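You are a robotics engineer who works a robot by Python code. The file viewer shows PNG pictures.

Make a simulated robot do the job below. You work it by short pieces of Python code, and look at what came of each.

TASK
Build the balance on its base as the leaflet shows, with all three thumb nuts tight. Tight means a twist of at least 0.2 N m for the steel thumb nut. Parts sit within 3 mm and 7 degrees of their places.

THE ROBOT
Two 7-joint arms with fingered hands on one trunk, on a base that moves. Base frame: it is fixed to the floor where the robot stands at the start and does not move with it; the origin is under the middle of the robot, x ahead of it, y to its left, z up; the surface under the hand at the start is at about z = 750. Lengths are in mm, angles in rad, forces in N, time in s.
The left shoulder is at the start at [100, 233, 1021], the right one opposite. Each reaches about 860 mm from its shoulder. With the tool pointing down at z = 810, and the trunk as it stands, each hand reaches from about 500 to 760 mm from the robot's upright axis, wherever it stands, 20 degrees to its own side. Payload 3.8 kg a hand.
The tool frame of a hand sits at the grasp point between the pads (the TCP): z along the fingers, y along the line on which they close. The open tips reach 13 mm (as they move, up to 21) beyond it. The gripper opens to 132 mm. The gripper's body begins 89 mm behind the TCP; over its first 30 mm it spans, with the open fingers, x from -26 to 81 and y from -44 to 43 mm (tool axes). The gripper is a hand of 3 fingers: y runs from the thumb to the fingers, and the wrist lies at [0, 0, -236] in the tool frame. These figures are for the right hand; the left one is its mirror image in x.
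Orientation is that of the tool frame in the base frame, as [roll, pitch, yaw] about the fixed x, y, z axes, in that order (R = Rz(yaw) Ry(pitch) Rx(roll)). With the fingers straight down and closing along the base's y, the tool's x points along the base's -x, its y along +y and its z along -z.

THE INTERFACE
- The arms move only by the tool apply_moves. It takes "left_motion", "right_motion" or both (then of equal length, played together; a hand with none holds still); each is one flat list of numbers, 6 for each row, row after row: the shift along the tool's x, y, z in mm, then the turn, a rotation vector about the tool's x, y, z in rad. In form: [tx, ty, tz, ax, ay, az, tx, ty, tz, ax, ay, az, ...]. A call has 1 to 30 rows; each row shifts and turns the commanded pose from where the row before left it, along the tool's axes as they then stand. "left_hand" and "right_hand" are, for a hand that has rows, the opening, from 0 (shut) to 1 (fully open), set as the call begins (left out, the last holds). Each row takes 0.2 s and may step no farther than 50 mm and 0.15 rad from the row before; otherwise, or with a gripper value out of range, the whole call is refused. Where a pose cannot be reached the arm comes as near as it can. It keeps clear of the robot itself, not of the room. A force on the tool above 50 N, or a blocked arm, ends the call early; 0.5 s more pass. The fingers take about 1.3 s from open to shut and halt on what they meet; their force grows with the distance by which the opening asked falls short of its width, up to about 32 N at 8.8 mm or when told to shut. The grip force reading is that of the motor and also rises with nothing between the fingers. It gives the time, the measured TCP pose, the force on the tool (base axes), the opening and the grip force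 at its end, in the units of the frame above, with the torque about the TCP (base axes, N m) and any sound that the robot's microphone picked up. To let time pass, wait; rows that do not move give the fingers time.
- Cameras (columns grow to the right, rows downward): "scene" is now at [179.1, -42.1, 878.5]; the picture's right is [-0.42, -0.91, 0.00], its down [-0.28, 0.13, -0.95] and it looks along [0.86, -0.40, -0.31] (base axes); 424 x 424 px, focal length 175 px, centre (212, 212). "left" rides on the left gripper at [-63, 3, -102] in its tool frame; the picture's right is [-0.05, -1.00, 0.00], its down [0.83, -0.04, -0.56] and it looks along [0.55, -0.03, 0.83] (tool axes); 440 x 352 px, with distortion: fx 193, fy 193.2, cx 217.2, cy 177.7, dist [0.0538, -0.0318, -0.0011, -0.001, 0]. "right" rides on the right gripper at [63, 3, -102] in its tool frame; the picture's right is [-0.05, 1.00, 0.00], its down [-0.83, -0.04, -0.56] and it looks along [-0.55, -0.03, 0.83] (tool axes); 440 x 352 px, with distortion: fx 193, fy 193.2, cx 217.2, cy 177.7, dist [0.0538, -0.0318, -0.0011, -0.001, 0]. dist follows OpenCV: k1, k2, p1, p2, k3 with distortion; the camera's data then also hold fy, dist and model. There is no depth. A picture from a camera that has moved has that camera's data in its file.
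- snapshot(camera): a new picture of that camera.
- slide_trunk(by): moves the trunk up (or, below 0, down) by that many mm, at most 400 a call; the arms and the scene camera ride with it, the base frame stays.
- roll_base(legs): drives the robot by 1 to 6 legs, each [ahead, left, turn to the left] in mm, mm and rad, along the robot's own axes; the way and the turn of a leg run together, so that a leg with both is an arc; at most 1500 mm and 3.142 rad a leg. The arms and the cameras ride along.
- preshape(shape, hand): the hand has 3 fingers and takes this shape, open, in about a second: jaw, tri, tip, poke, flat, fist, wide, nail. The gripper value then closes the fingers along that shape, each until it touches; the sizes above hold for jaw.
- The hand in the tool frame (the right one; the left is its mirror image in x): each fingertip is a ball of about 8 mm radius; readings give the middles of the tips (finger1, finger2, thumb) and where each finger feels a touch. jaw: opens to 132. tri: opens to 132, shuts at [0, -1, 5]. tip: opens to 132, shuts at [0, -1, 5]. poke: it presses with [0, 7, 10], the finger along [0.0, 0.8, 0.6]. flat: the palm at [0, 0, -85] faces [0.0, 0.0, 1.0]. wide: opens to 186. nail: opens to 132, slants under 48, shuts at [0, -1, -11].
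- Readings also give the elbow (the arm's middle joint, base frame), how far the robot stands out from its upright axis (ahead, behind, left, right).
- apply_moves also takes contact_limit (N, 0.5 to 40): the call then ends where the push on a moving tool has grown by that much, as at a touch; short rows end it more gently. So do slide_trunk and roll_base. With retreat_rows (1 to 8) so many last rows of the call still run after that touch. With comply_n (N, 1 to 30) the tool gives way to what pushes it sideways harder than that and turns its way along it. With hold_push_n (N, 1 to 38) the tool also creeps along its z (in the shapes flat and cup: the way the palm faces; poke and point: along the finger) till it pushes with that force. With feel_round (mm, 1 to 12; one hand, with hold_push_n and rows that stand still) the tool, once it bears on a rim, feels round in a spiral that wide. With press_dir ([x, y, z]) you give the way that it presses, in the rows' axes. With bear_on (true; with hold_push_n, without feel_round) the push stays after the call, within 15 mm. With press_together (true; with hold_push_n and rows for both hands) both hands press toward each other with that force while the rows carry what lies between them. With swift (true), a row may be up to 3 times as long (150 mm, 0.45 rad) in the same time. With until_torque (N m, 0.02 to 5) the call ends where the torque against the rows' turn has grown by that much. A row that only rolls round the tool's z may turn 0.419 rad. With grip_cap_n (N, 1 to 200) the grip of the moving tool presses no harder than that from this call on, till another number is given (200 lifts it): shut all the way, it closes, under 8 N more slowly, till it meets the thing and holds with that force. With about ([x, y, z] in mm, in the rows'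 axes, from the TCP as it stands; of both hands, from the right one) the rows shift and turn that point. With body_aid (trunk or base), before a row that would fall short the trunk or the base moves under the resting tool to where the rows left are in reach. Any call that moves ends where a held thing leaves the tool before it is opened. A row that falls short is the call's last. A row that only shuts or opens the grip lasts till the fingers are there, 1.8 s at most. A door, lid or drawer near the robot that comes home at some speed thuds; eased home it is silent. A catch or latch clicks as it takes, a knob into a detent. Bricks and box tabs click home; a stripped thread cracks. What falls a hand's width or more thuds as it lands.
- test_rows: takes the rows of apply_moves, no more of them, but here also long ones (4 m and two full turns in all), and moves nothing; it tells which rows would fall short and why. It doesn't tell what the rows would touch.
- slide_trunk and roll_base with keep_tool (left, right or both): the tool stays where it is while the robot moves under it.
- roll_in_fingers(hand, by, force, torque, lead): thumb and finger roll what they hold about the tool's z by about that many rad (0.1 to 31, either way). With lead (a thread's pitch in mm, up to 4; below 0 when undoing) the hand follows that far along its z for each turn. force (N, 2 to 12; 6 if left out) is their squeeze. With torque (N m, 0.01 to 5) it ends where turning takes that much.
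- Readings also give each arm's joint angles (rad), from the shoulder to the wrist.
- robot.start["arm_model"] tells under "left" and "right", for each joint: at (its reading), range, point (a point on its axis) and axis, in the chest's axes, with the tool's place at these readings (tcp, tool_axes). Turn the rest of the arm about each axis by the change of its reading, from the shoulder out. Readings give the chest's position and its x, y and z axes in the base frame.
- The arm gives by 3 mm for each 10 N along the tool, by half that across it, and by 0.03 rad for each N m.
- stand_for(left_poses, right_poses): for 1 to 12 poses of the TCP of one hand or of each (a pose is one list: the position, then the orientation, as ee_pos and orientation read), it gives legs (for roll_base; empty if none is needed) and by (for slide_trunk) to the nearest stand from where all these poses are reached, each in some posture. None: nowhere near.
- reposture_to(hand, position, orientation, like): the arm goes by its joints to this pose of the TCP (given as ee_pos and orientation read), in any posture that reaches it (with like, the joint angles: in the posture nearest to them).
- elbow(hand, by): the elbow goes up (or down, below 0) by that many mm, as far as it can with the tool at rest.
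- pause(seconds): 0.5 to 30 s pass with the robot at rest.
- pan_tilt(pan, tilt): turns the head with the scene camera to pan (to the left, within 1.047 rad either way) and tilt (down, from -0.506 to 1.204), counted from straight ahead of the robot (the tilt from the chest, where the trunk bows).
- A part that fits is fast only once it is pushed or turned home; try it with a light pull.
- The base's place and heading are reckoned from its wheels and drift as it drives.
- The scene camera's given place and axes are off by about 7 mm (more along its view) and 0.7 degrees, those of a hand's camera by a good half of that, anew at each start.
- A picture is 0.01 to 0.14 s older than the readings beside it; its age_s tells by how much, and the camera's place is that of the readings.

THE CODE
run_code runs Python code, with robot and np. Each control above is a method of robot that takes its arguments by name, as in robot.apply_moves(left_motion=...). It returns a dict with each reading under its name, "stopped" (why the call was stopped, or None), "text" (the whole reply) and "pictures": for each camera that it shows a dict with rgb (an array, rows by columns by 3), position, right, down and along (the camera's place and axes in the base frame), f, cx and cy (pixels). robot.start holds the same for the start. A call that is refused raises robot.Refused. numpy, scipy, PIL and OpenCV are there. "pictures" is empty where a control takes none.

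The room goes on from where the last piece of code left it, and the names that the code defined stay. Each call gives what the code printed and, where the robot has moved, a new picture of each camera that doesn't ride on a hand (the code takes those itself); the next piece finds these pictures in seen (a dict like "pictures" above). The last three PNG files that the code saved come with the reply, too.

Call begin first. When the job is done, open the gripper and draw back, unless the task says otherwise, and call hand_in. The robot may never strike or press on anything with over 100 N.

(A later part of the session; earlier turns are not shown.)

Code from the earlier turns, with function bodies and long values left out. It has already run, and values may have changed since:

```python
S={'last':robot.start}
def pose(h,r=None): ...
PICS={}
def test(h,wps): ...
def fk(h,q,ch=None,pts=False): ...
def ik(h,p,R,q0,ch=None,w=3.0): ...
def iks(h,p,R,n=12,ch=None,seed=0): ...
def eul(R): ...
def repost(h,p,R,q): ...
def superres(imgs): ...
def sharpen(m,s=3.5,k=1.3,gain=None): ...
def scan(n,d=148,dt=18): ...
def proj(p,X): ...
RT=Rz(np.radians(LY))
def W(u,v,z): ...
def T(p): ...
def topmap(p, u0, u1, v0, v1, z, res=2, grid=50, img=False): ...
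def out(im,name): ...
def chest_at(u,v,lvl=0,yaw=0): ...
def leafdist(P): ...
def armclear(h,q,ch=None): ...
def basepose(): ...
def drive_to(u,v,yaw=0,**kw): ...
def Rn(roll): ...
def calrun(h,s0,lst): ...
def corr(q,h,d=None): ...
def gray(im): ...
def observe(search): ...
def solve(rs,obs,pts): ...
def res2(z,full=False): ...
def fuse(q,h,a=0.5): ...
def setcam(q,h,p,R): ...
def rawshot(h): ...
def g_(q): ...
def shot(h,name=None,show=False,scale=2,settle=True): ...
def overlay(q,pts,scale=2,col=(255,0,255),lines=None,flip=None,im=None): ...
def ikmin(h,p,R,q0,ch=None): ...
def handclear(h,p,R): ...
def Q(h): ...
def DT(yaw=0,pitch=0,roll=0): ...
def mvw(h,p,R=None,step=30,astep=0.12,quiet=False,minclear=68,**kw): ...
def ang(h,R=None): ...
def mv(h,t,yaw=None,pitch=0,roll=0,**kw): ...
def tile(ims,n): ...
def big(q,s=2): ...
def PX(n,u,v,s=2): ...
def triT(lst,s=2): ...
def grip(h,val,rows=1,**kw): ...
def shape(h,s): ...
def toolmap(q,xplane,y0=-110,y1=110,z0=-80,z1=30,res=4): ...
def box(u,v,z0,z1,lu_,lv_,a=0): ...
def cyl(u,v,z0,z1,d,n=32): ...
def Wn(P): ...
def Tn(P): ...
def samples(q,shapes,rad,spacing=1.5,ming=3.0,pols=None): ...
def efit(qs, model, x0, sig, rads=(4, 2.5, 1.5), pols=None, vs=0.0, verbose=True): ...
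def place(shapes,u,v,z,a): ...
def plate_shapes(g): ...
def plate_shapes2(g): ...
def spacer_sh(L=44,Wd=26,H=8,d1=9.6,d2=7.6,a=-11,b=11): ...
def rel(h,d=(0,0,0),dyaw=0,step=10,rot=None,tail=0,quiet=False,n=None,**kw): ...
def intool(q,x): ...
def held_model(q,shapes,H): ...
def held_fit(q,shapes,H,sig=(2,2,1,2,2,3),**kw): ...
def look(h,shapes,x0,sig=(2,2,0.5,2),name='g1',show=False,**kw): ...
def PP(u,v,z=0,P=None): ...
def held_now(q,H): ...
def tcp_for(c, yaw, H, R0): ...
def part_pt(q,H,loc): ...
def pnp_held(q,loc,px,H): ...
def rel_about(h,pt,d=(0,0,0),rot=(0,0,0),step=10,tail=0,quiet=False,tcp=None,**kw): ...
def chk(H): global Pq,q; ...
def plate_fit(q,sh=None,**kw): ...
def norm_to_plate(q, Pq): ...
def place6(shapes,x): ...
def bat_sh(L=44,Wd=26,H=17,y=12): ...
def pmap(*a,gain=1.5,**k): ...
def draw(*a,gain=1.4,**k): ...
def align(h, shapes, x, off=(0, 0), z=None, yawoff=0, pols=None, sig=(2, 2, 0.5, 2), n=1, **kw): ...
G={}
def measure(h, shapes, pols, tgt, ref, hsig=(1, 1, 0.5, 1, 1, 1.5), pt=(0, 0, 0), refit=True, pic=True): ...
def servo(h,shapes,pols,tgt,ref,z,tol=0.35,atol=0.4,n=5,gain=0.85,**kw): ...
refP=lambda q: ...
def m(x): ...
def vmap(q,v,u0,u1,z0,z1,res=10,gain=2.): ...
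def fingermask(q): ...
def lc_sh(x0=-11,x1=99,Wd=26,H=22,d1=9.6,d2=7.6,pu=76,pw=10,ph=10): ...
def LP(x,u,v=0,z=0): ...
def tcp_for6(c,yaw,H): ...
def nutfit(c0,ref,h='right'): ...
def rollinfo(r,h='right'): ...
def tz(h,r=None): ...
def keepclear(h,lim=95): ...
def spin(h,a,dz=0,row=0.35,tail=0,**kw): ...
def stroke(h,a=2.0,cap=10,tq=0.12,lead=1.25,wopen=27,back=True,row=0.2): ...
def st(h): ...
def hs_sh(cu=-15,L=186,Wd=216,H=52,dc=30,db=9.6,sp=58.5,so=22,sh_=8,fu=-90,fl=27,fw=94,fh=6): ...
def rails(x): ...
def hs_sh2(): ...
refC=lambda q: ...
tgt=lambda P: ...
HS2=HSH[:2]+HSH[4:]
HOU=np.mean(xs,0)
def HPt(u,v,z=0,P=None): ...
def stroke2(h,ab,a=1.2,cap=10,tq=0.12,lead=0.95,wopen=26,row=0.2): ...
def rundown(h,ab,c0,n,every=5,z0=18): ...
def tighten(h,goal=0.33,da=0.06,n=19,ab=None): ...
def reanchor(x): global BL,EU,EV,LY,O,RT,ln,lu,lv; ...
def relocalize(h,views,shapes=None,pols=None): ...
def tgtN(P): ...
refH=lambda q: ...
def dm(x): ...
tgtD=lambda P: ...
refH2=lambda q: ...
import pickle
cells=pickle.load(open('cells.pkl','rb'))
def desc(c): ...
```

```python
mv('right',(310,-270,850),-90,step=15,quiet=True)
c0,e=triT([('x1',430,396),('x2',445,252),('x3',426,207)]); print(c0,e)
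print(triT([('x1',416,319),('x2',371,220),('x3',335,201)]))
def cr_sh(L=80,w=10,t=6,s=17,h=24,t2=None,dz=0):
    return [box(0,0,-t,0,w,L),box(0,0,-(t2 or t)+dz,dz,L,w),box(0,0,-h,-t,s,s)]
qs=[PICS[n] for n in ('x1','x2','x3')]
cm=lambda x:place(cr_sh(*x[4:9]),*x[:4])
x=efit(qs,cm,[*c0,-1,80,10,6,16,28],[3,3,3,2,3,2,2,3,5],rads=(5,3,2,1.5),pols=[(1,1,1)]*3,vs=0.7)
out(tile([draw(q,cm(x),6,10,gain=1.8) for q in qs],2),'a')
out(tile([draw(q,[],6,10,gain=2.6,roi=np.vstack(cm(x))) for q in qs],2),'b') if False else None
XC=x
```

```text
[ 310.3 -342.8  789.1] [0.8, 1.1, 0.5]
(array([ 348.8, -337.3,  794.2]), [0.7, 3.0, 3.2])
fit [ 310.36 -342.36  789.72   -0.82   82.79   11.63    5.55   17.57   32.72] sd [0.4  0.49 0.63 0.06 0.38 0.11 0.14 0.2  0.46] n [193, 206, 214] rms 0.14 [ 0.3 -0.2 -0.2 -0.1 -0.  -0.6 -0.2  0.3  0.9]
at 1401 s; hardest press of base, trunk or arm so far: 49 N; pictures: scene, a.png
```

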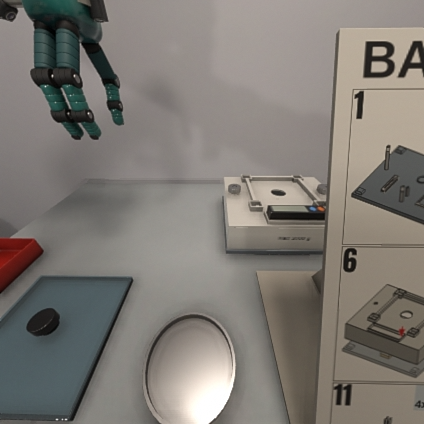

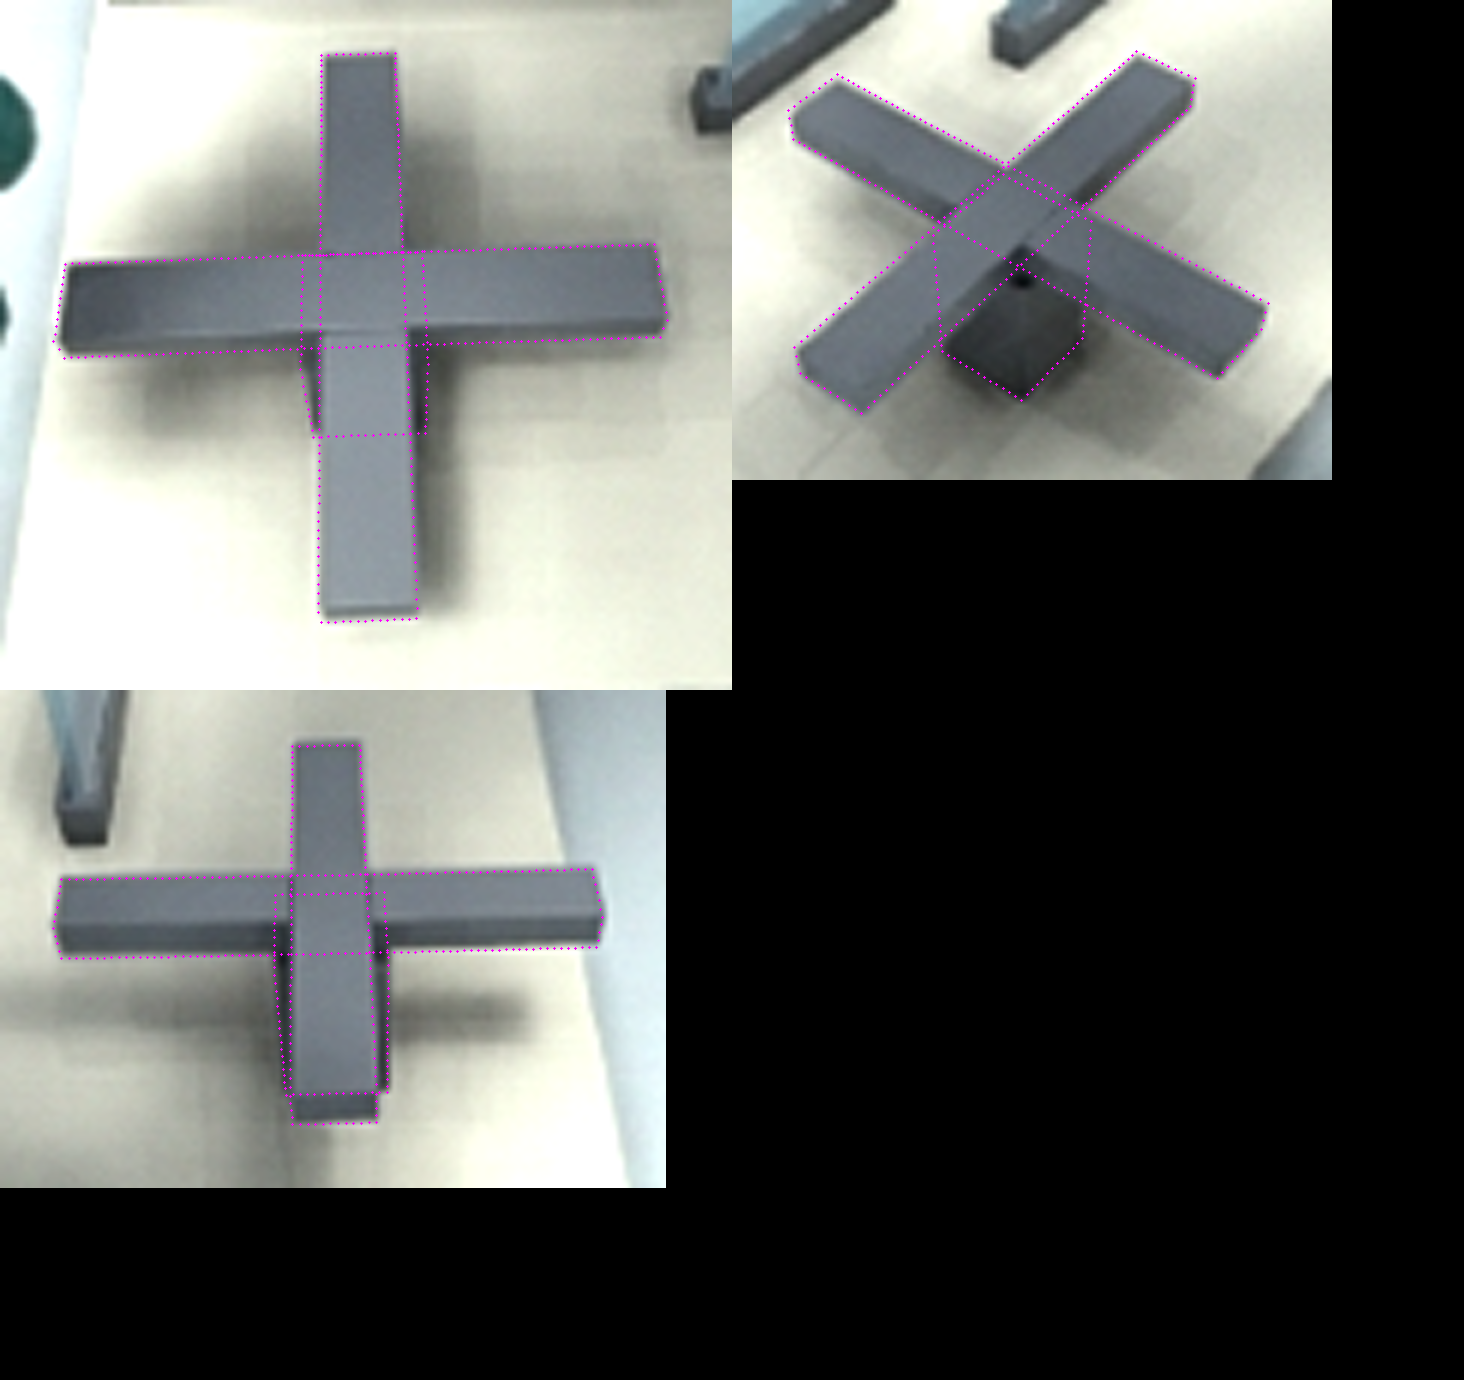

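```python
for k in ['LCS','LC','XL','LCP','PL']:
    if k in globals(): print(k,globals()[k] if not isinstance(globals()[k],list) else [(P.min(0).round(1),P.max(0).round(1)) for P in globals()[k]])
mv('right',(320,-230,900),-90,step=20,quiet=True)
ims=[]
for i,(t,yaw) in enumerate([((329,-100,880),-90),((345,-95,860),-45),((365,-67,860),0),((345,-40,860),45)]):
    mv('right',t,yaw,step=20); q=shot('right','e%d'%i); P=refH2(q); q['P']=P; print(P)
    ims.append(draw(q,[cyl(P[0],P[1],P[2],P[2],29.8)],10,6,gain=2.2))
out(tile(ims,2),'a')
```

```text
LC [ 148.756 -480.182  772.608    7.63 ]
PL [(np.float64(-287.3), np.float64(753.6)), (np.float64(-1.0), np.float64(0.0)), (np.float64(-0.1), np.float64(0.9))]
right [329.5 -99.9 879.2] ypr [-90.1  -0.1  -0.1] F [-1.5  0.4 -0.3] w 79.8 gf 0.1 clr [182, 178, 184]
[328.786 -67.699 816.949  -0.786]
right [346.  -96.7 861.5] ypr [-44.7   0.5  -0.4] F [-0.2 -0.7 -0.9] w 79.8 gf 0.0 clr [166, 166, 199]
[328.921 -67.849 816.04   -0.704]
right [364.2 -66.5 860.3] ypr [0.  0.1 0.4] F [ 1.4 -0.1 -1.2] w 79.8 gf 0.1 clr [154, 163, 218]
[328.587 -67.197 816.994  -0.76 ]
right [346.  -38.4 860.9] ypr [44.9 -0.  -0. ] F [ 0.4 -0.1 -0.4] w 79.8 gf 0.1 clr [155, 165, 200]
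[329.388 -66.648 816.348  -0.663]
at 1411 s; hardest press of base, trunk or arm so far: 49 N; pictures: scene, a.png
```

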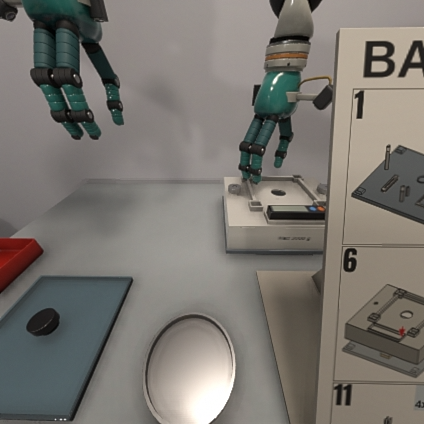

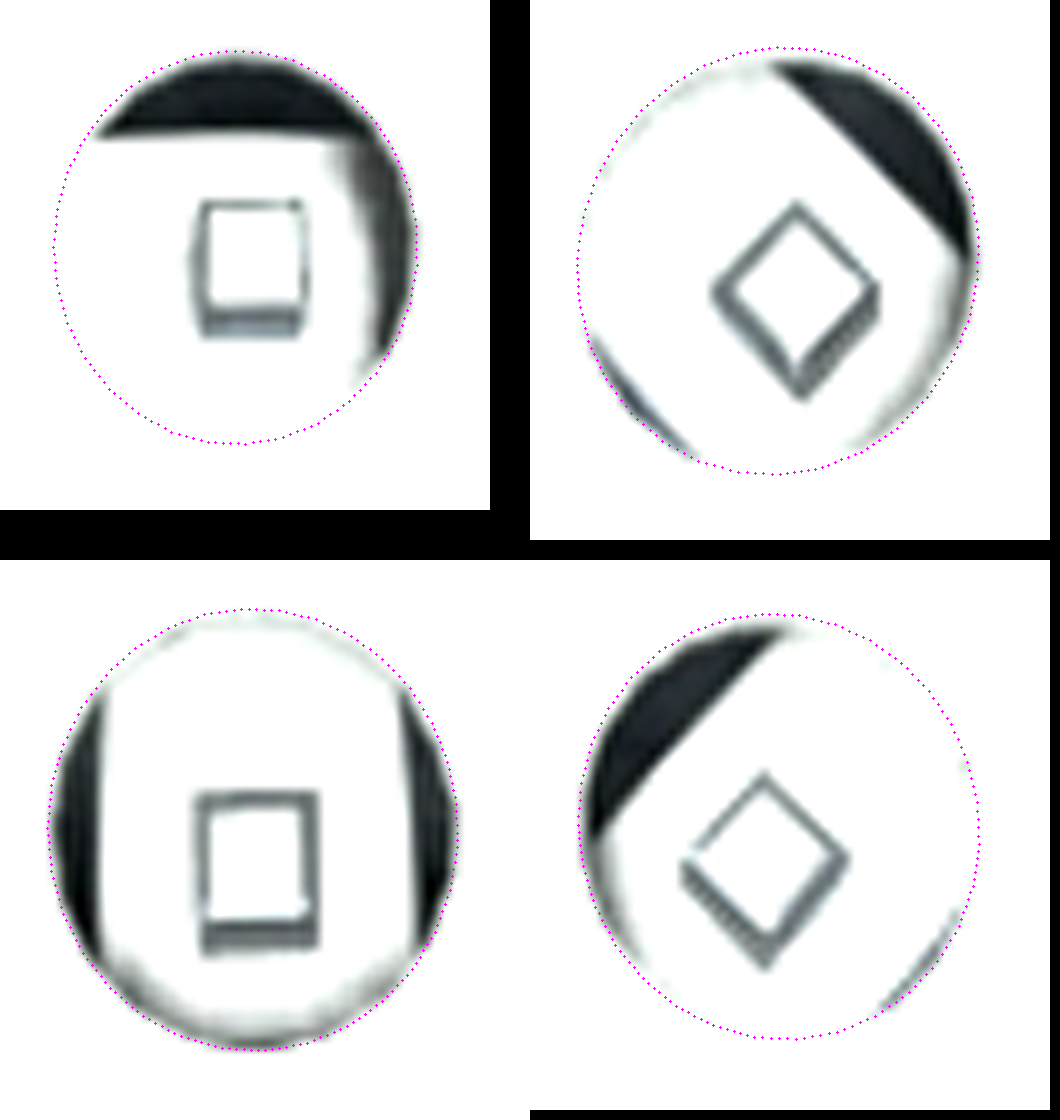

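```python
qs=[PICS['e%d'%i] for i in range(4)]
# per-view shift so that the housing reads HOU
qn=[]
for q in qs:
    q2=dict(q); P=q['P']
    xh=efit([q],lambda x:[cyl(x[0],x[1],P[2],P[2],29.8)],P[:2],[1,1],rads=(2,1.5),pols=[(1,1,1)],verbose=False); print((xh-P[:2]).round(2))
    q2['position']=q['position']+RT@(HOU[:3]-P[:3]); qn.append(q2)
pg=lambda x:place([box(0,0,-0.01,0,x[4],x[4]),box(0,0,-x[6],-1,x[5],x[5])],*x[:4])
x=efit(qn,pg,[HOU[0],HOU[1]-0.5,HOU[2]-10,-1.5,8,10,10],[2,2,3,2,1,1,2],rads=(2,1.5,1.2),pols=[(-1,-1,-1),(1,1,1)])
print('peg rel',x[:4]-HOU)
out(tile([draw(q,pg(x),14,10,gain=1.1) for q in qn],2),'a'); PEG=x
```

```text
[-0.14  0.18]
[-0.1   0.33]
[-0.12 -0.03]
[-0.21 -0.28]
fit [327.87 -67.53 808.56  -1.8    6.95  10.14  10.4 ] sd [0.06 0.04 0.38 0.72 0.11 0.11 0.79] n [49, 56, 58, 54] rms 0.15 
peg rel [-1.259 -0.143 -9.213 -1.042]
at 1411 s; hardest press of base, trunk or arm so far: 49 N; pictures: a.png
```

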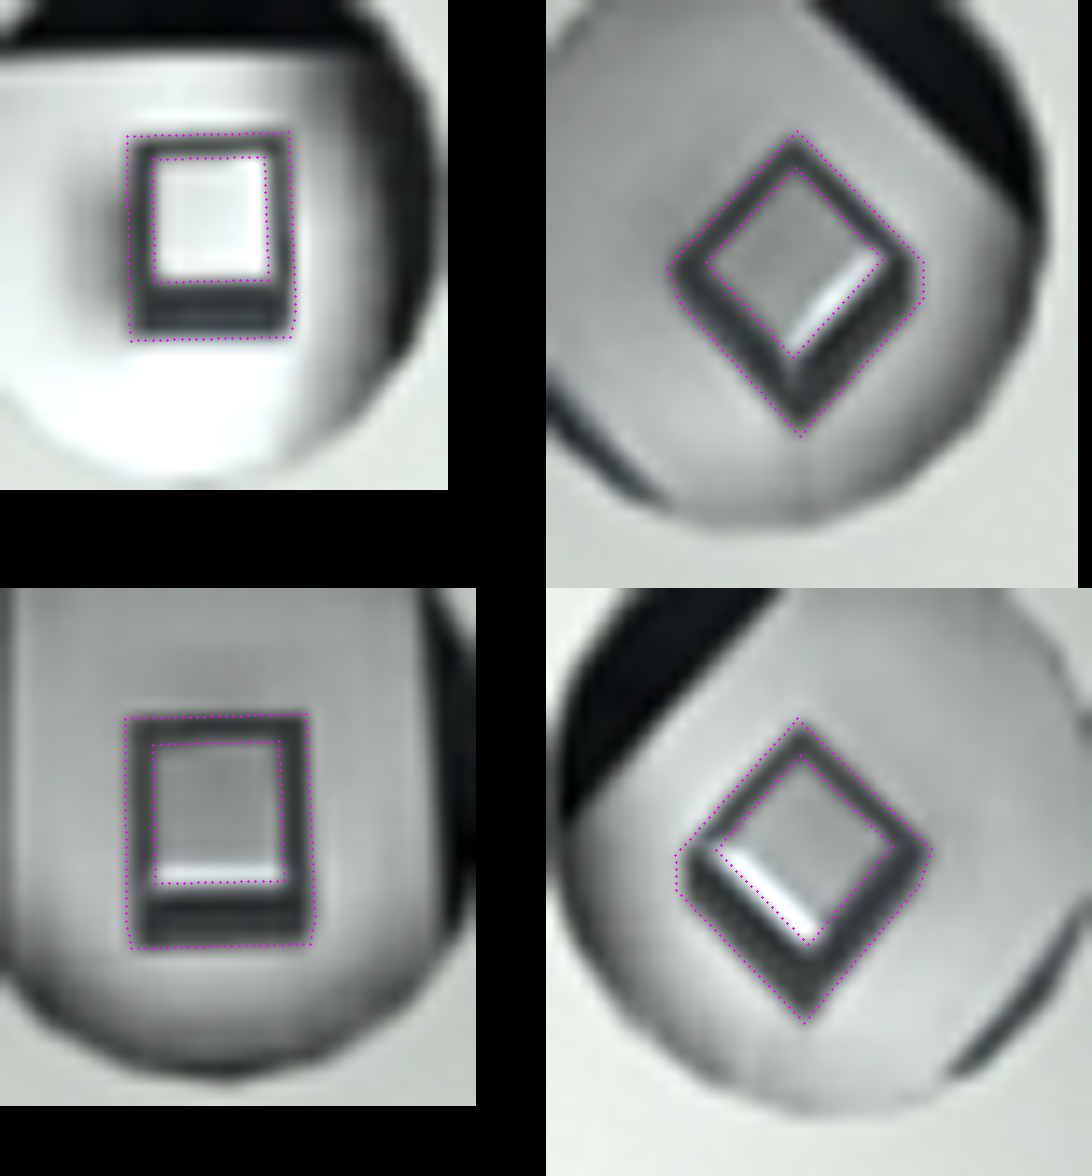

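```python
CS=cr_sh(*XC[4:9]); CP=[(1,1,1)]*3
mv('right',(330,-100,900),0,step=20,quiet=True)
mv('right',(314,-338,880),-45.8,step=25)
grip('right',50/132,rows=4)
mv('right',(314.5,-338.2,825),-45.8,step=12,contact_limit=4)
x=align('right',CS,XC[:4],off=(4.2,4.2),z=808,yawoff=-45,pols=CP,sig=(2,2,1,1),contact_limit=3)
q,x,t=look('right',CS,x,sig=(2,2,1,1),pols=CP,name='g1',show=True); print(q['tips'])
```

```text
right [ 314.9 -336.8  877.3] ypr [-45.5  -0.7   0.3] F [-0.4  1.  -0.3] w 79.8 gf 0.0 clr [214, 150, 168]
right [ 315.2 -338.9  824.8] ypr [-45.5  -0.1   0.1] F [ 0.5 -0.8 -0.4] w 50.4 gf 0.1 clr [195, 120, 167]
fit [ 311.01 -342.11  790.32   -0.75] sd [0.08 0.08 0.23 0.07] n [282] rms 0.14 
  tcp [ 314.8 -338.9  825.2] part-tcp [ -3.81  -3.22 -34.84] yaw [-45.63  -0.05   0.12]
right [ 314.4 -339.4  807.6] ypr [-45.7  -0.    0. ] F [ 0.9 -0.5 -0.2] w 50.4 gf 0.1 clr [186, 109, 168]
fit [ 310.09 -342.64  789.94   -0.72] sd [0.07 0.07 0.18 0.07] n [304] rms 0.14 
  tcp [ 314.6 -338.9  806.9] part-tcp [ -4.54  -3.72 -16.99] yaw [-45.63  -0.07   0.05]
[[ 11.6  33.9   5.2]
 [-11.8  32.4   4. ]
 [ -0.2 -34.    4.2]]
at 1422 s; hardest press of base, trunk or arm so far: 49 N; pictures: scene, g1.png
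```

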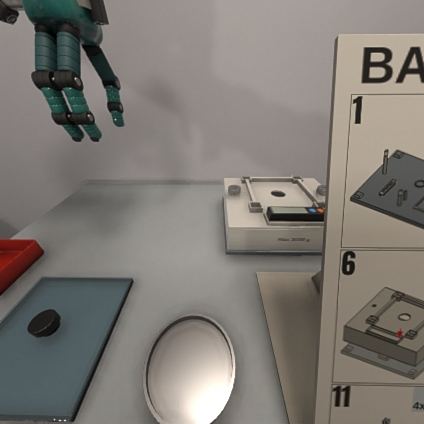

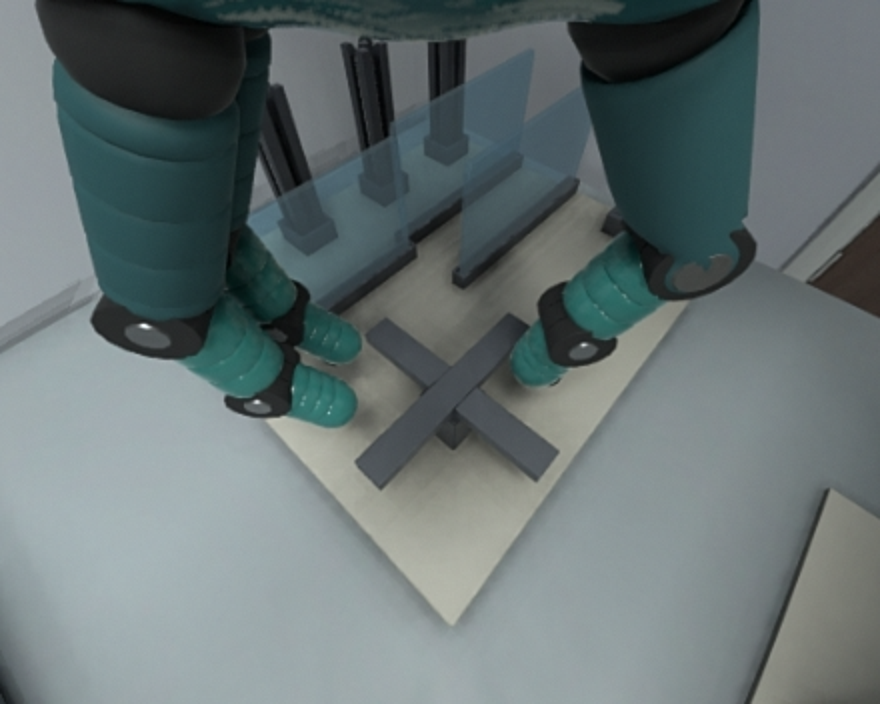

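```python
x=align('right',CS,x,off=(4.2,4.2),z=791,yawoff=-45,pols=CP,sig=(2,2,1,1),contact_limit=3)
q,x,t=look('right',CS,x,sig=(2,2,1,1),pols=CP,name='g1')
if abs(t[2]-x[2]-1.0)>0.7: rel('right',(0,0,x[2]+1.0-t[2])); q,x,t=look('right',CS,x,sig=(2,2,1,1),pols=CP,name='g1')
grip('right',0,rows=7,grip_cap_n=5); st('right')
q,x,t=look('right',CS,x,sig=(2,2,1,2),pols=CP,name='g1',show=True); print(q['tips'])
out(draw(q,place(CS,*x),5,14,gain=1.5),'a')
```

```text
fit [ 310.12 -342.64  789.9    -0.72] sd [0.07 0.07 0.18 0.07] n [295] rms 0.13 
  tcp [ 314.7 -338.9  807.1] part-tcp [ -4.56  -3.74 -17.23] yaw [-45.63  -0.07   0.05]
right [ 313.3 -339.1  790.9] ypr [-45.6  -0.1  -0. ] F [ 0.7  0.2 -1.2] w 50.4 gf 0.0 clr [177, 99, 167]
fit [ 310.44 -342.62  790.08   -0.79] sd [0.06 0.06 0.14 0.07] n [297] rms 0.14 
  tcp [ 314.  -338.6  790.8] part-tcp [-3.6  -4.03 -0.67] yaw [-45.66  -0.05   0.07]
right [ 313.2 -338.9  791.3] ypr [-45.6  -0.1  -0. ] F [-0.1  0.1  0.2] w 31.5 gf 5.3 clr [178, 99, 167]
   | right_touch: [[16.2, 19.3, 5.5], [-15.7, 19.4, 5.1], [-0.3, -19.5, 4.9]]
fit [ 309.95 -342.54  790.18   -0.61] sd [0.06 0.07 0.14 0.08] n [231] rms 0.11 
  tcp [ 314.  -338.6  791. ] part-tcp [-4.08 -3.93 -0.78] yaw [-45.66  -0.05   0.02]
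[[ 11.7  22.5   5.2]
 [-12.4  23.8   5.5]
 [  0.3 -25.5   3.9]]
at 1427 s; hardest press of base, trunk or arm so far: 49 N; pictures: scene, g1.png, a.png
```

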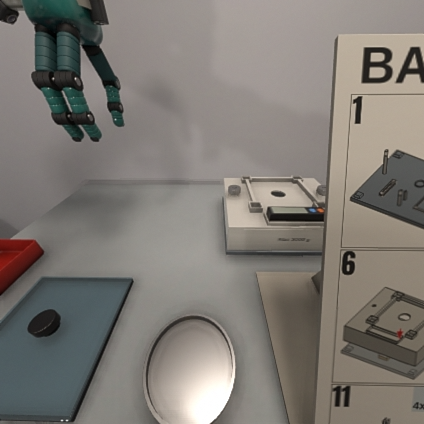

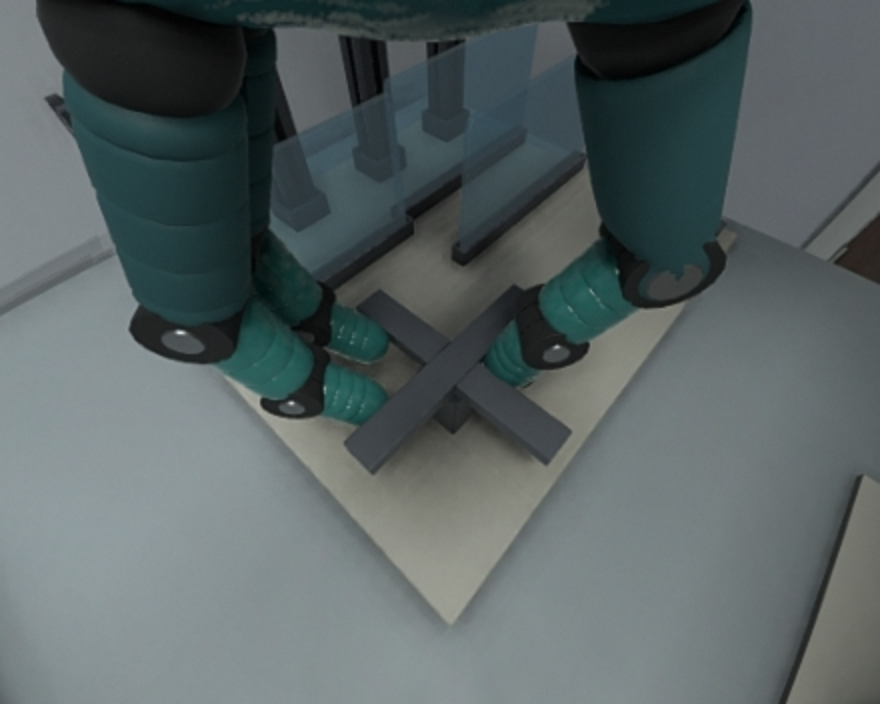

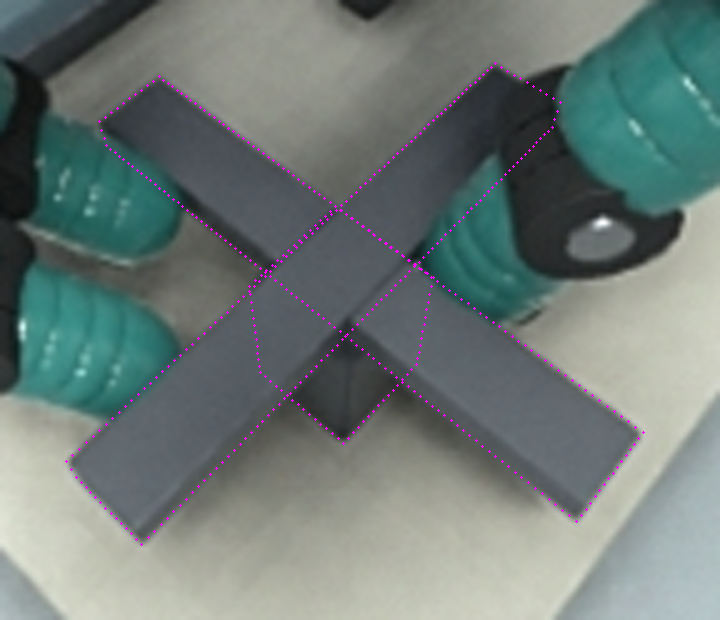

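```python
grip('right',0,rows=3,grip_cap_n=12); st('right')
q,x,t=look('right',CS,x,sig=(2,2,1,2),pols=CP,name='g1'); G['H']=intool(q,x)
rel('right',(0,0,5),step=1.5,contact_limit=5)
q=shot('right','g1'); H,sh=held_fit(q,CS,G['H'],pols=CP,rads=(4,2.5,1.5)); print(held_now(q,H),q['tips'])
rel('right',(0,0,20),step=3,contact_limit=5)
q=shot('right','g1',show=True); H,sh=held_fit(q,CS,H,pols=CP,rads=(4,2.5,1.5)); print(held_now(q,H),q['tips']); G['H']=H
out(draw(q,sh,5,14,gain=1.5),'a')
```

```text
right [ 313.3 -338.8  791.2] ypr [-45.6  -0.    0. ] F [-0.4  0.1 -0.1] w 31.0 gf 12.0 clr [177, 99, 167]
   | right_touch: [[15.7, 18.2, 4.8], [-16.1, 19.4, 4.5], [-0.4, -19.0, 4.6]]
fit [ 310.03 -342.52  790.15   -0.77] sd [0.06 0.07 0.15 0.09] n [231] rms 0.16 
  tcp [ 314.1 -338.6  790.9] part-tcp [-4.07 -3.94 -0.71] yaw [-45.66  -0.05   0.07]
right [ 314.  -338.5  795.6] ypr [-45.6  -0.1   0. ] F [ 0.2 -0.   0.8] w 31.0 gf 12.0 clr [180, 102, 167]
   | right_touch: [[15.9, 18.1, 4.9], [-16.2, 19.6, 4.6], [-0.1, -19.1, 5.0]]
fit [-0.04  0.01 -0.04 -0.3   0.79  0.03] sd [0.08 0.05 0.14 0.28 0.18 0.12] n [226] rms 0.11 
(array([ 310.207, -342.189,  795.075]), array([ 0.764,  0.37 , -0.785])) [[ 12.7  21.6   5.2]
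 [-12.8  22.7   5.3]
 [ -0.3 -24.1   3.9]]
right [ 313.9 -338.3  817.1] ypr [-45.6  -0.    0. ] F [ 0.7  0.3 -0.3] w 31.0 gf 12.4 clr [190, 114, 167]
   | right_touch: [[16.5, 17.5, 3.8], [-15.2, 18.9, 5.0], [0.3, -19.4, 5.5]]
fit [ 0.05 -0.03 -0.09 -0.64  0.01 -0.19] sd [0.09 0.05 0.16 0.52 0.2  0.17] n [237] rms 0.12 
(array([ 310.125, -342.83 ,  816.113]), array([ 1.262, -0.052, -0.607])) [[ 12.7  21.6   5.2]
 [-12.8  22.7   5.3]
 [ -0.3 -24.1   3.9]]
at 1432 s; hardest press of base, trunk or arm so far: 49 N; pictures: scene, g1.png, a.png
```

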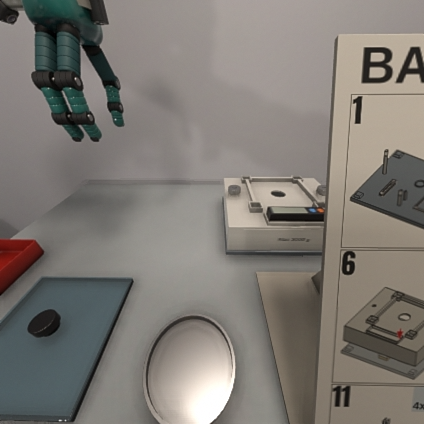

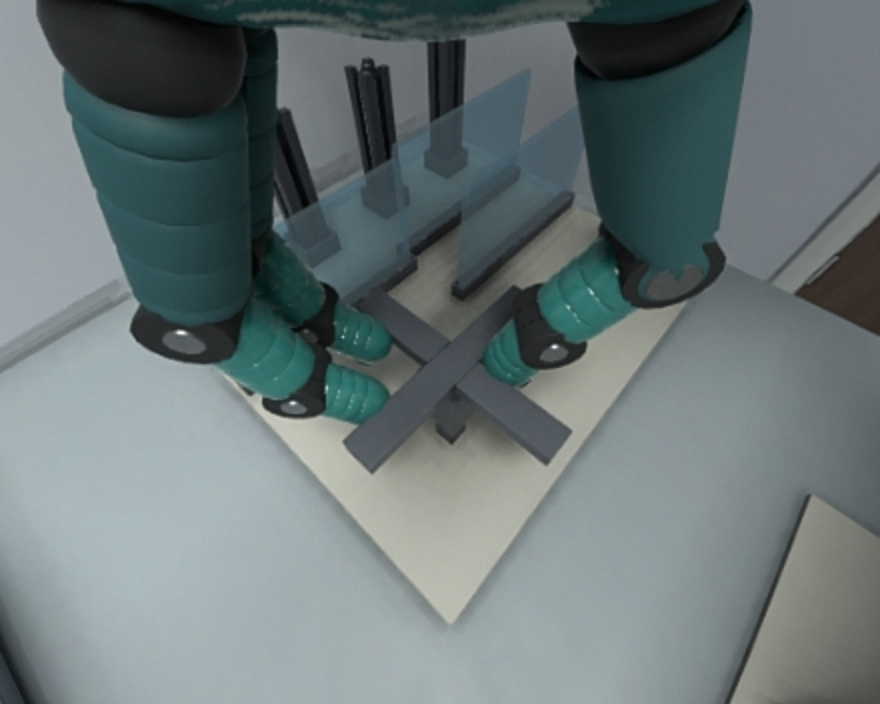

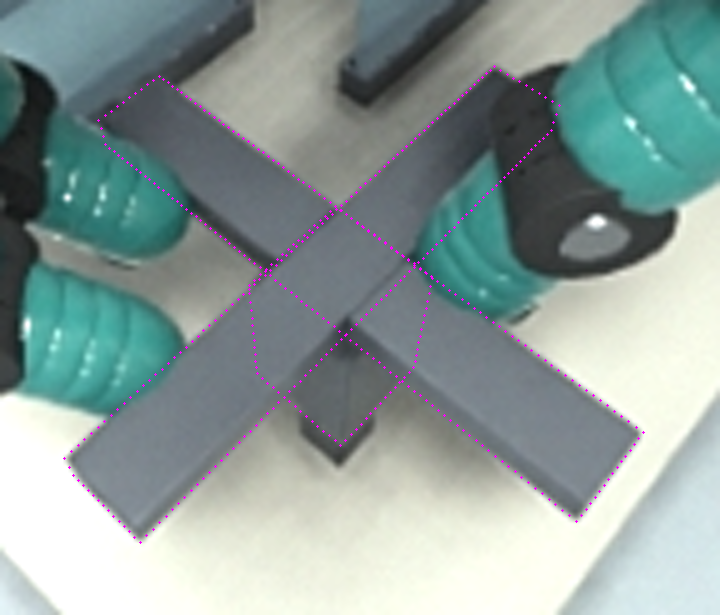

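```python
G['H']=intool(PICS['g1'],x) if False else G['H']
mv('right',(314,-338,892),step=15)
q=shot('right','g1'); H,sh=held_fit(q,CS,G['H'],pols=CP,sig=(1,1,0.5,0.5,0.5,1),rads=(2.5,1.5)); print(held_now(q,H))
tgtC=lambda P:(HPt(-1.15,-0.15,-19.7,P),P[3]-1.0)
tc,ty=tgtC(HOU); p,R=tcp_for(tc+[0,0,32.7+40],ty,G['H'],pose('right')[1]); print(T(p))
mvw('right',p+[0,0,20],R,step=25); mvw('right',p,R,step=10,contact_limit=4)
e,ea=measure('right',CS,CP,tgtC,refH2,pt=(0,0,-32.7),hsig=(0.5,0.5,0.3,0.5,0.5,1)); print(G['Pq'])
q=G['q']; out(draw(q,G['sh']+place(HS2,*G['Pq']),3,10,gain=1.1),'a')
```

```text
right [ 314.1 -337.   892. ] ypr [-45.6  -0.    0. ] F [-0.2 -0.3  0.2] w 31.0 gf 11.9 clr [220, 159, 166]
   | right_touch: [[15.4, 18.0, 4.7], [-16.0, 18.4, 5.1], [0.1, -18.9, 4.8]]
fit [-0.04  0.    0.09  0.4   0.06  0.13] sd [0.07 0.05 0.14 0.21 0.15 0.09] n [256] rms 0.11 
(array([ 310.015, -340.828,  891.072]), array([ 1.013,  0.286, -0.747]))
[332.149 -63.663 871.358]
right [333.1 -65.2 889.6] ypr [-47.1   0.1  -0.1] F [ 1.  -0.3  0.4] w 31.0 gf 12.0 clr [176, 181, 187]
   | right_touch: [[15.6, 17.4, 5.1], [-16.2, 18.5, 5.3], [0.4, -18.5, 5.1]]
right [332.6 -63.  868.9] ypr [-47.    0.2  -0.1] F [ 1.6  0.5 -1.1] w 31.0 gf 12.0 clr [171, 174, 187]
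   | right_touch: [[14.6, 18.5, 5.2], [-16.4, 17.8, 5.5], [0.4, -18.9, 4.4]]
  err [ 0.84  1.64 40.96] yaw -0.42 tilt [ 0.9 -0. ] held [-0.  -5.7  0.7] F [ 0.   0.2 -0.4]
[328.677 -67.554 816.72   -0.675]
at 1439 s; hardest press of base, trunk or arm so far: 49 N; pictures: scene, a.png
```

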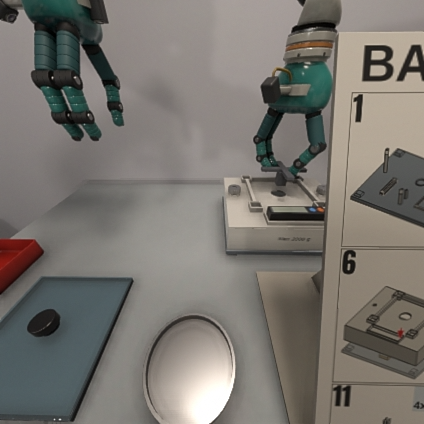

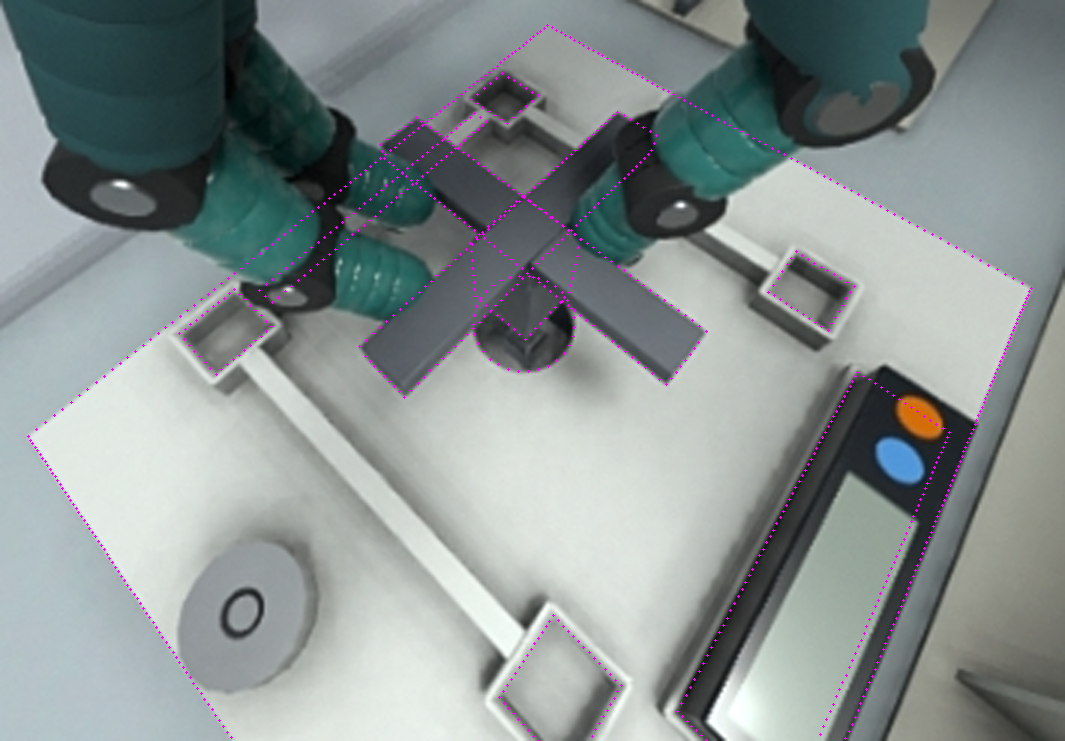

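```python
kw=dict(pt=(0,0,-32.7),hsig=(0.5,0.5,0.3,0.4,0.4,1))
servo('right',CS,CP,tgtC,refH2,14,tol=0.4,n=5,**kw)
r=rel('right',(0,0,-15),step=1,contact_limit=3)
e,ea=measure('right',CS,CP,tgtC,refH2,**kw)
q=G['q']; out(draw(q,G['sh'],5,24,gain=1.1),'a')
```

```text
err [ 0.8   1.67 40.77] yaw -0.40 tilt [ 0.9 -0.1] held [-0.  -5.7  0.7] F [ 0.3 -0.3 -0.2]
  err [-0.25  0.44 13.82] yaw 0.18 tilt [ 0.9 -0.2] held [ 0.  -5.7  0.7] F [ 0.1 -0.1 -0.3]
  err [-0.17  0.33 13.98] yaw 0.18 tilt [ 0.9 -0.2] held [ 0.  -5.7  0.7] F [-0.   0.2 -0.2]
right [332.5 -64.8 831.4] ypr [-46.5   0.2  -0. ] F [ 0.8 -0.3  1.9] w 30.3 gf 12.0 clr [151, 150, 186]
   | right_touch: [[14.4, 19.3, 8.2], [-15.8, 17.9, 5.1], [0.5, -18.9, 5.6]]
  err [ 0.36  0.04 -0.52] yaw 0.10 tilt [ 1.1 -0.1] held [ 0.1 -5.7  0.6] F [ 0.1 -0.1  1.9]
at 1447 s; hardest press of base, trunk or arm so far: 49 N; pictures: scene, a.png
```

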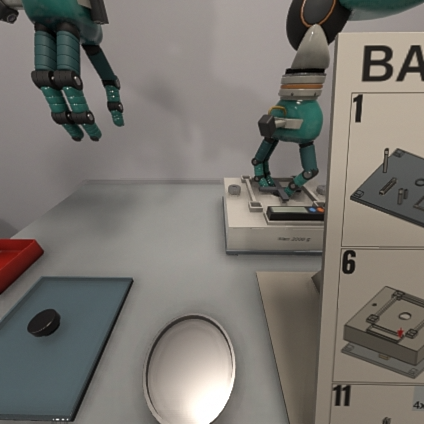

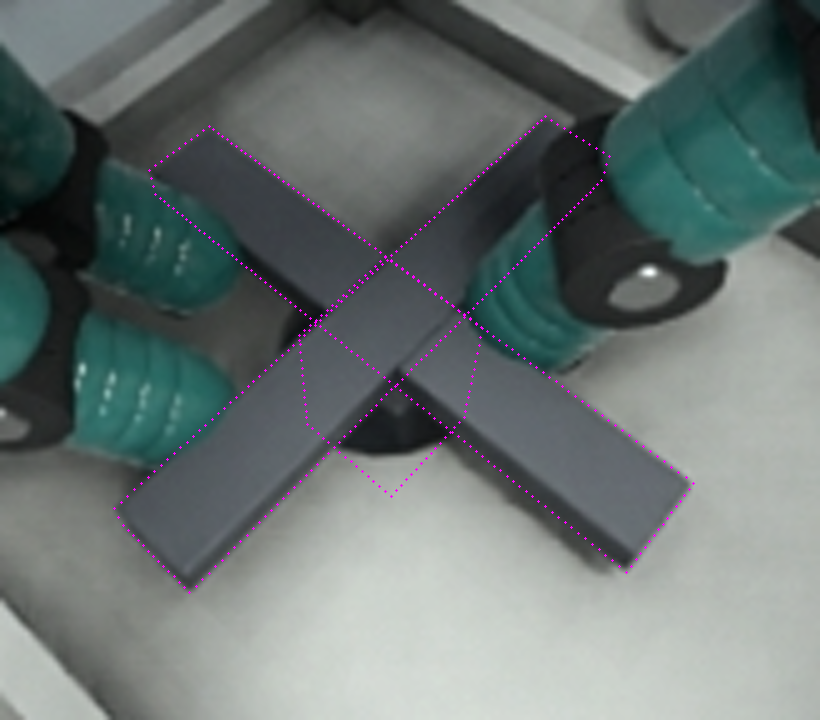

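```python
grip('right',44/132,rows=4); st('right')
rel('right',(0,0,30),step=6,contact_limit=4)
grip('right',80/132,rows=4)
res=[]
for t,yaw in [((330,-65,865),-45),((325,-67,865),0),((325,-70,865),45)]:
    mv('right',t,yaw,quiet=True); q=shot('right','g1'); P=refH2(q)
    x=efit([q],lambda x:place6(CS[:2],x),[*HPt(-1,0,13,P),P[3]-1,0,0],[1,1,1.5,1,0.7,0.7],rads=(3,2,1.5),pols=CP[:2],verbose=False); print((x[:4]-P).round(2),x[4:].round(1)); res.append(x[:4]-P)
CREL=np.mean(res,0); print(CREL)
out(draw(q,place6(CS[:2],x),5,24,gain=1.1),'a')
```

```text
right [332.5 -64.6 831.8] ypr [-46.6   0.2   0. ] F [ 0.1 -0.2  2.2] w 44.5 gf 0.0 clr [152, 151, 186]
   | right_touch: [[13.5, 31.2, 15.3], [-10.9, 30.9, 14.6], [2.3, -36.4, 15.5]]
right [331.9 -64.6 859.2] ypr [-46.6   0.2   0. ] F [ 0.5 -0.5 -0.6] w 44.7 gf 0.0 clr [165, 167, 186]
[-1.33 -0.31 11.76 -1.05] [0.4 0.1]
[-1.39 -0.53 11.87 -1.04] [-0.2  0.3]
[-1.25 -0.9  11.85 -1.  ] [-0.4 -0. ]
[-1.323 -0.582 11.829 -1.032]
at 1458 s; hardest press of base, trunk or arm so far: 49 N; pictures: scene, a.png
```

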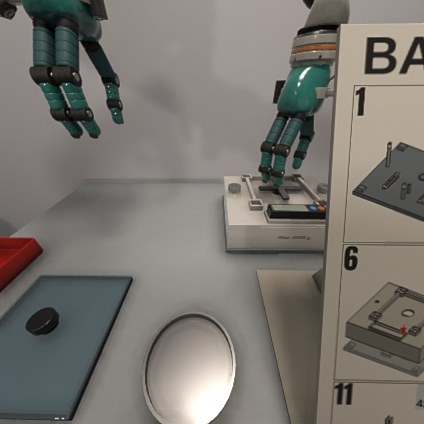

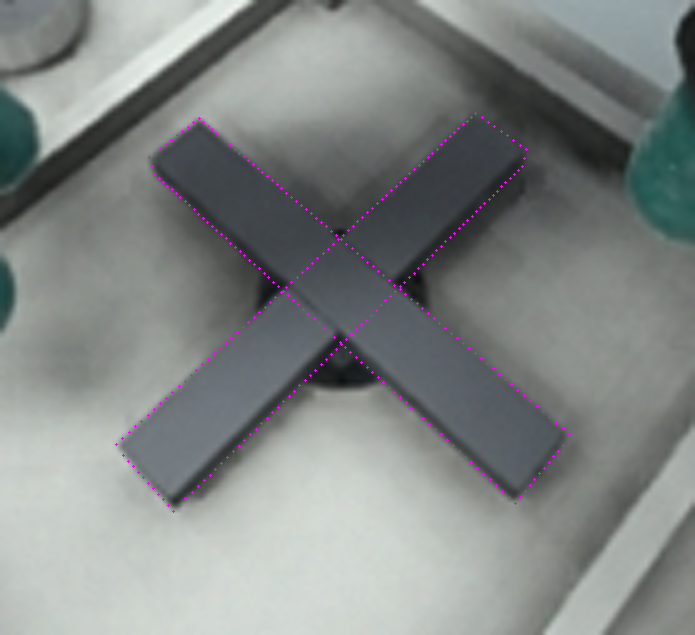

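```python
mv('right',(320,-100,930),0,quiet=True); mv('right',(320,-290,1000),0)
for t,yaw in [((75,110,850),90),((90,100,830),45),((70,92,770),90),((70,92,770),45),((70,92,770),135)]:
    print(t,yaw,test('left',[(W(200,200,900),DT(yaw)),(W(*t),DT(yaw))]).split('\n')[0],handclear('left',W(*t),DT(yaw)))
grip('left',120/132,rows=4)
mv('left',(160,170,900),90)
mv('left',(80,120,845),90,step=15,contact_limit=5); q=shot('left','n1',show=True); print(Q('left').round(2),T(S['last']['left_elbow']))
```

```text
right [ 319.8 -289.3  999.4] ypr [-0.2 -0.1  0.1] F [-0.3 -0.2 -0.3] w 77.7 gf 0.1 clr [240, 225, 191]
(75, 110, 850) 90 every row is in reach (np.float64(85.2460674944156), np.float64(159.0))
(90, 100, 830) 45 every row is in reach (np.float64(73.97106948984045), np.float64(150.10407640085657))
(70, 92, 770) 90 every row is in reach (np.float64(56.39324334993673), np.float64(154.00000000000003))
(70, 92, 770) 45 every row is in reach (np.float64(69.64378892604911), np.float64(130.10407640085657))
(70, 92, 770) 135 every row is in reach (np.float64(36.86825283720408), np.float64(129.39696961967005))
left [160.2 170.2 899.4] ypr [90.2  0.1 -0.4] F [-0.3 -0.1  0. ] w 120.2 gf 0.2 clr [414, 215, 174]
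left [ 78.4 119.3 846.2] ypr [89.8 -0.   0.2] F [ 0.7 -0.6 -0.6] w 120.2 gf 0.1 clr [383, 158, 124]
[ 1.83  0.74 -1.52  2.45 -1.74  1.39  2.1 ] [ 200.973  385.281 1140.6  ]
at 1470 s; hardest press of base, trunk or arm so far: 49 N; pictures: scene, n1.png
```

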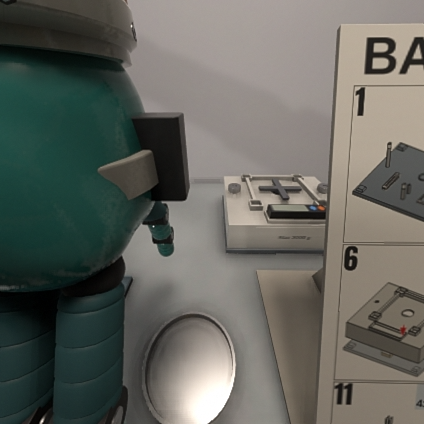

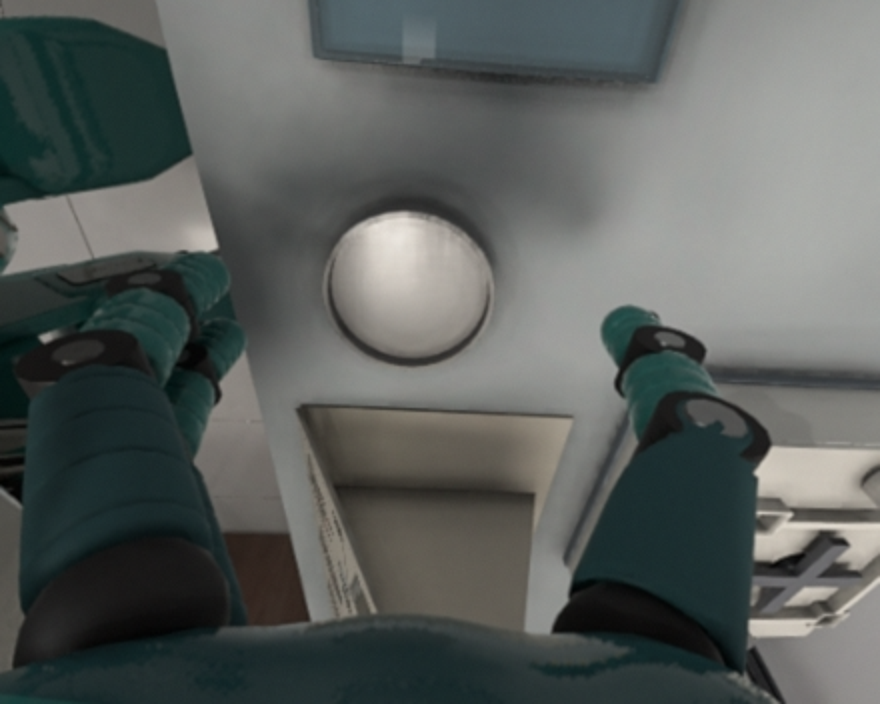

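```python
mv('left',(72,95,805),90,step=12,contact_limit=4); q=shot('left','n2',show=True)
mv('left',(150,110,815),45,step=15,contact_limit=4)
mv('left',(170,110,790),15,step=15,contact_limit=4); q=shot('left','n3',show=True)
```

```text
left [ 71.8  96.3 805. ] ypr [90.2 -0.   0.1] F [ 0.6 -0.5 -0.1] w 120.2 gf 0.0 clr [360, 128, 100]
left [151.  109.1 815. ] ypr [44.7 -0.   0. ] F [-0.7  0.1  0. ] w 120.2 gf 0.0 clr [385, 120, 112]
left [171.  110.4 790.5] ypr [15.   0.3  0.2] F [-0.2  0.4 -0.5] w 120.2 gf 0.0 clr [383, 117, 116]
at 1478 s; hardest press of base, trunk or arm so far: 49 N; pictures: scene, n2.png, n3.png
```

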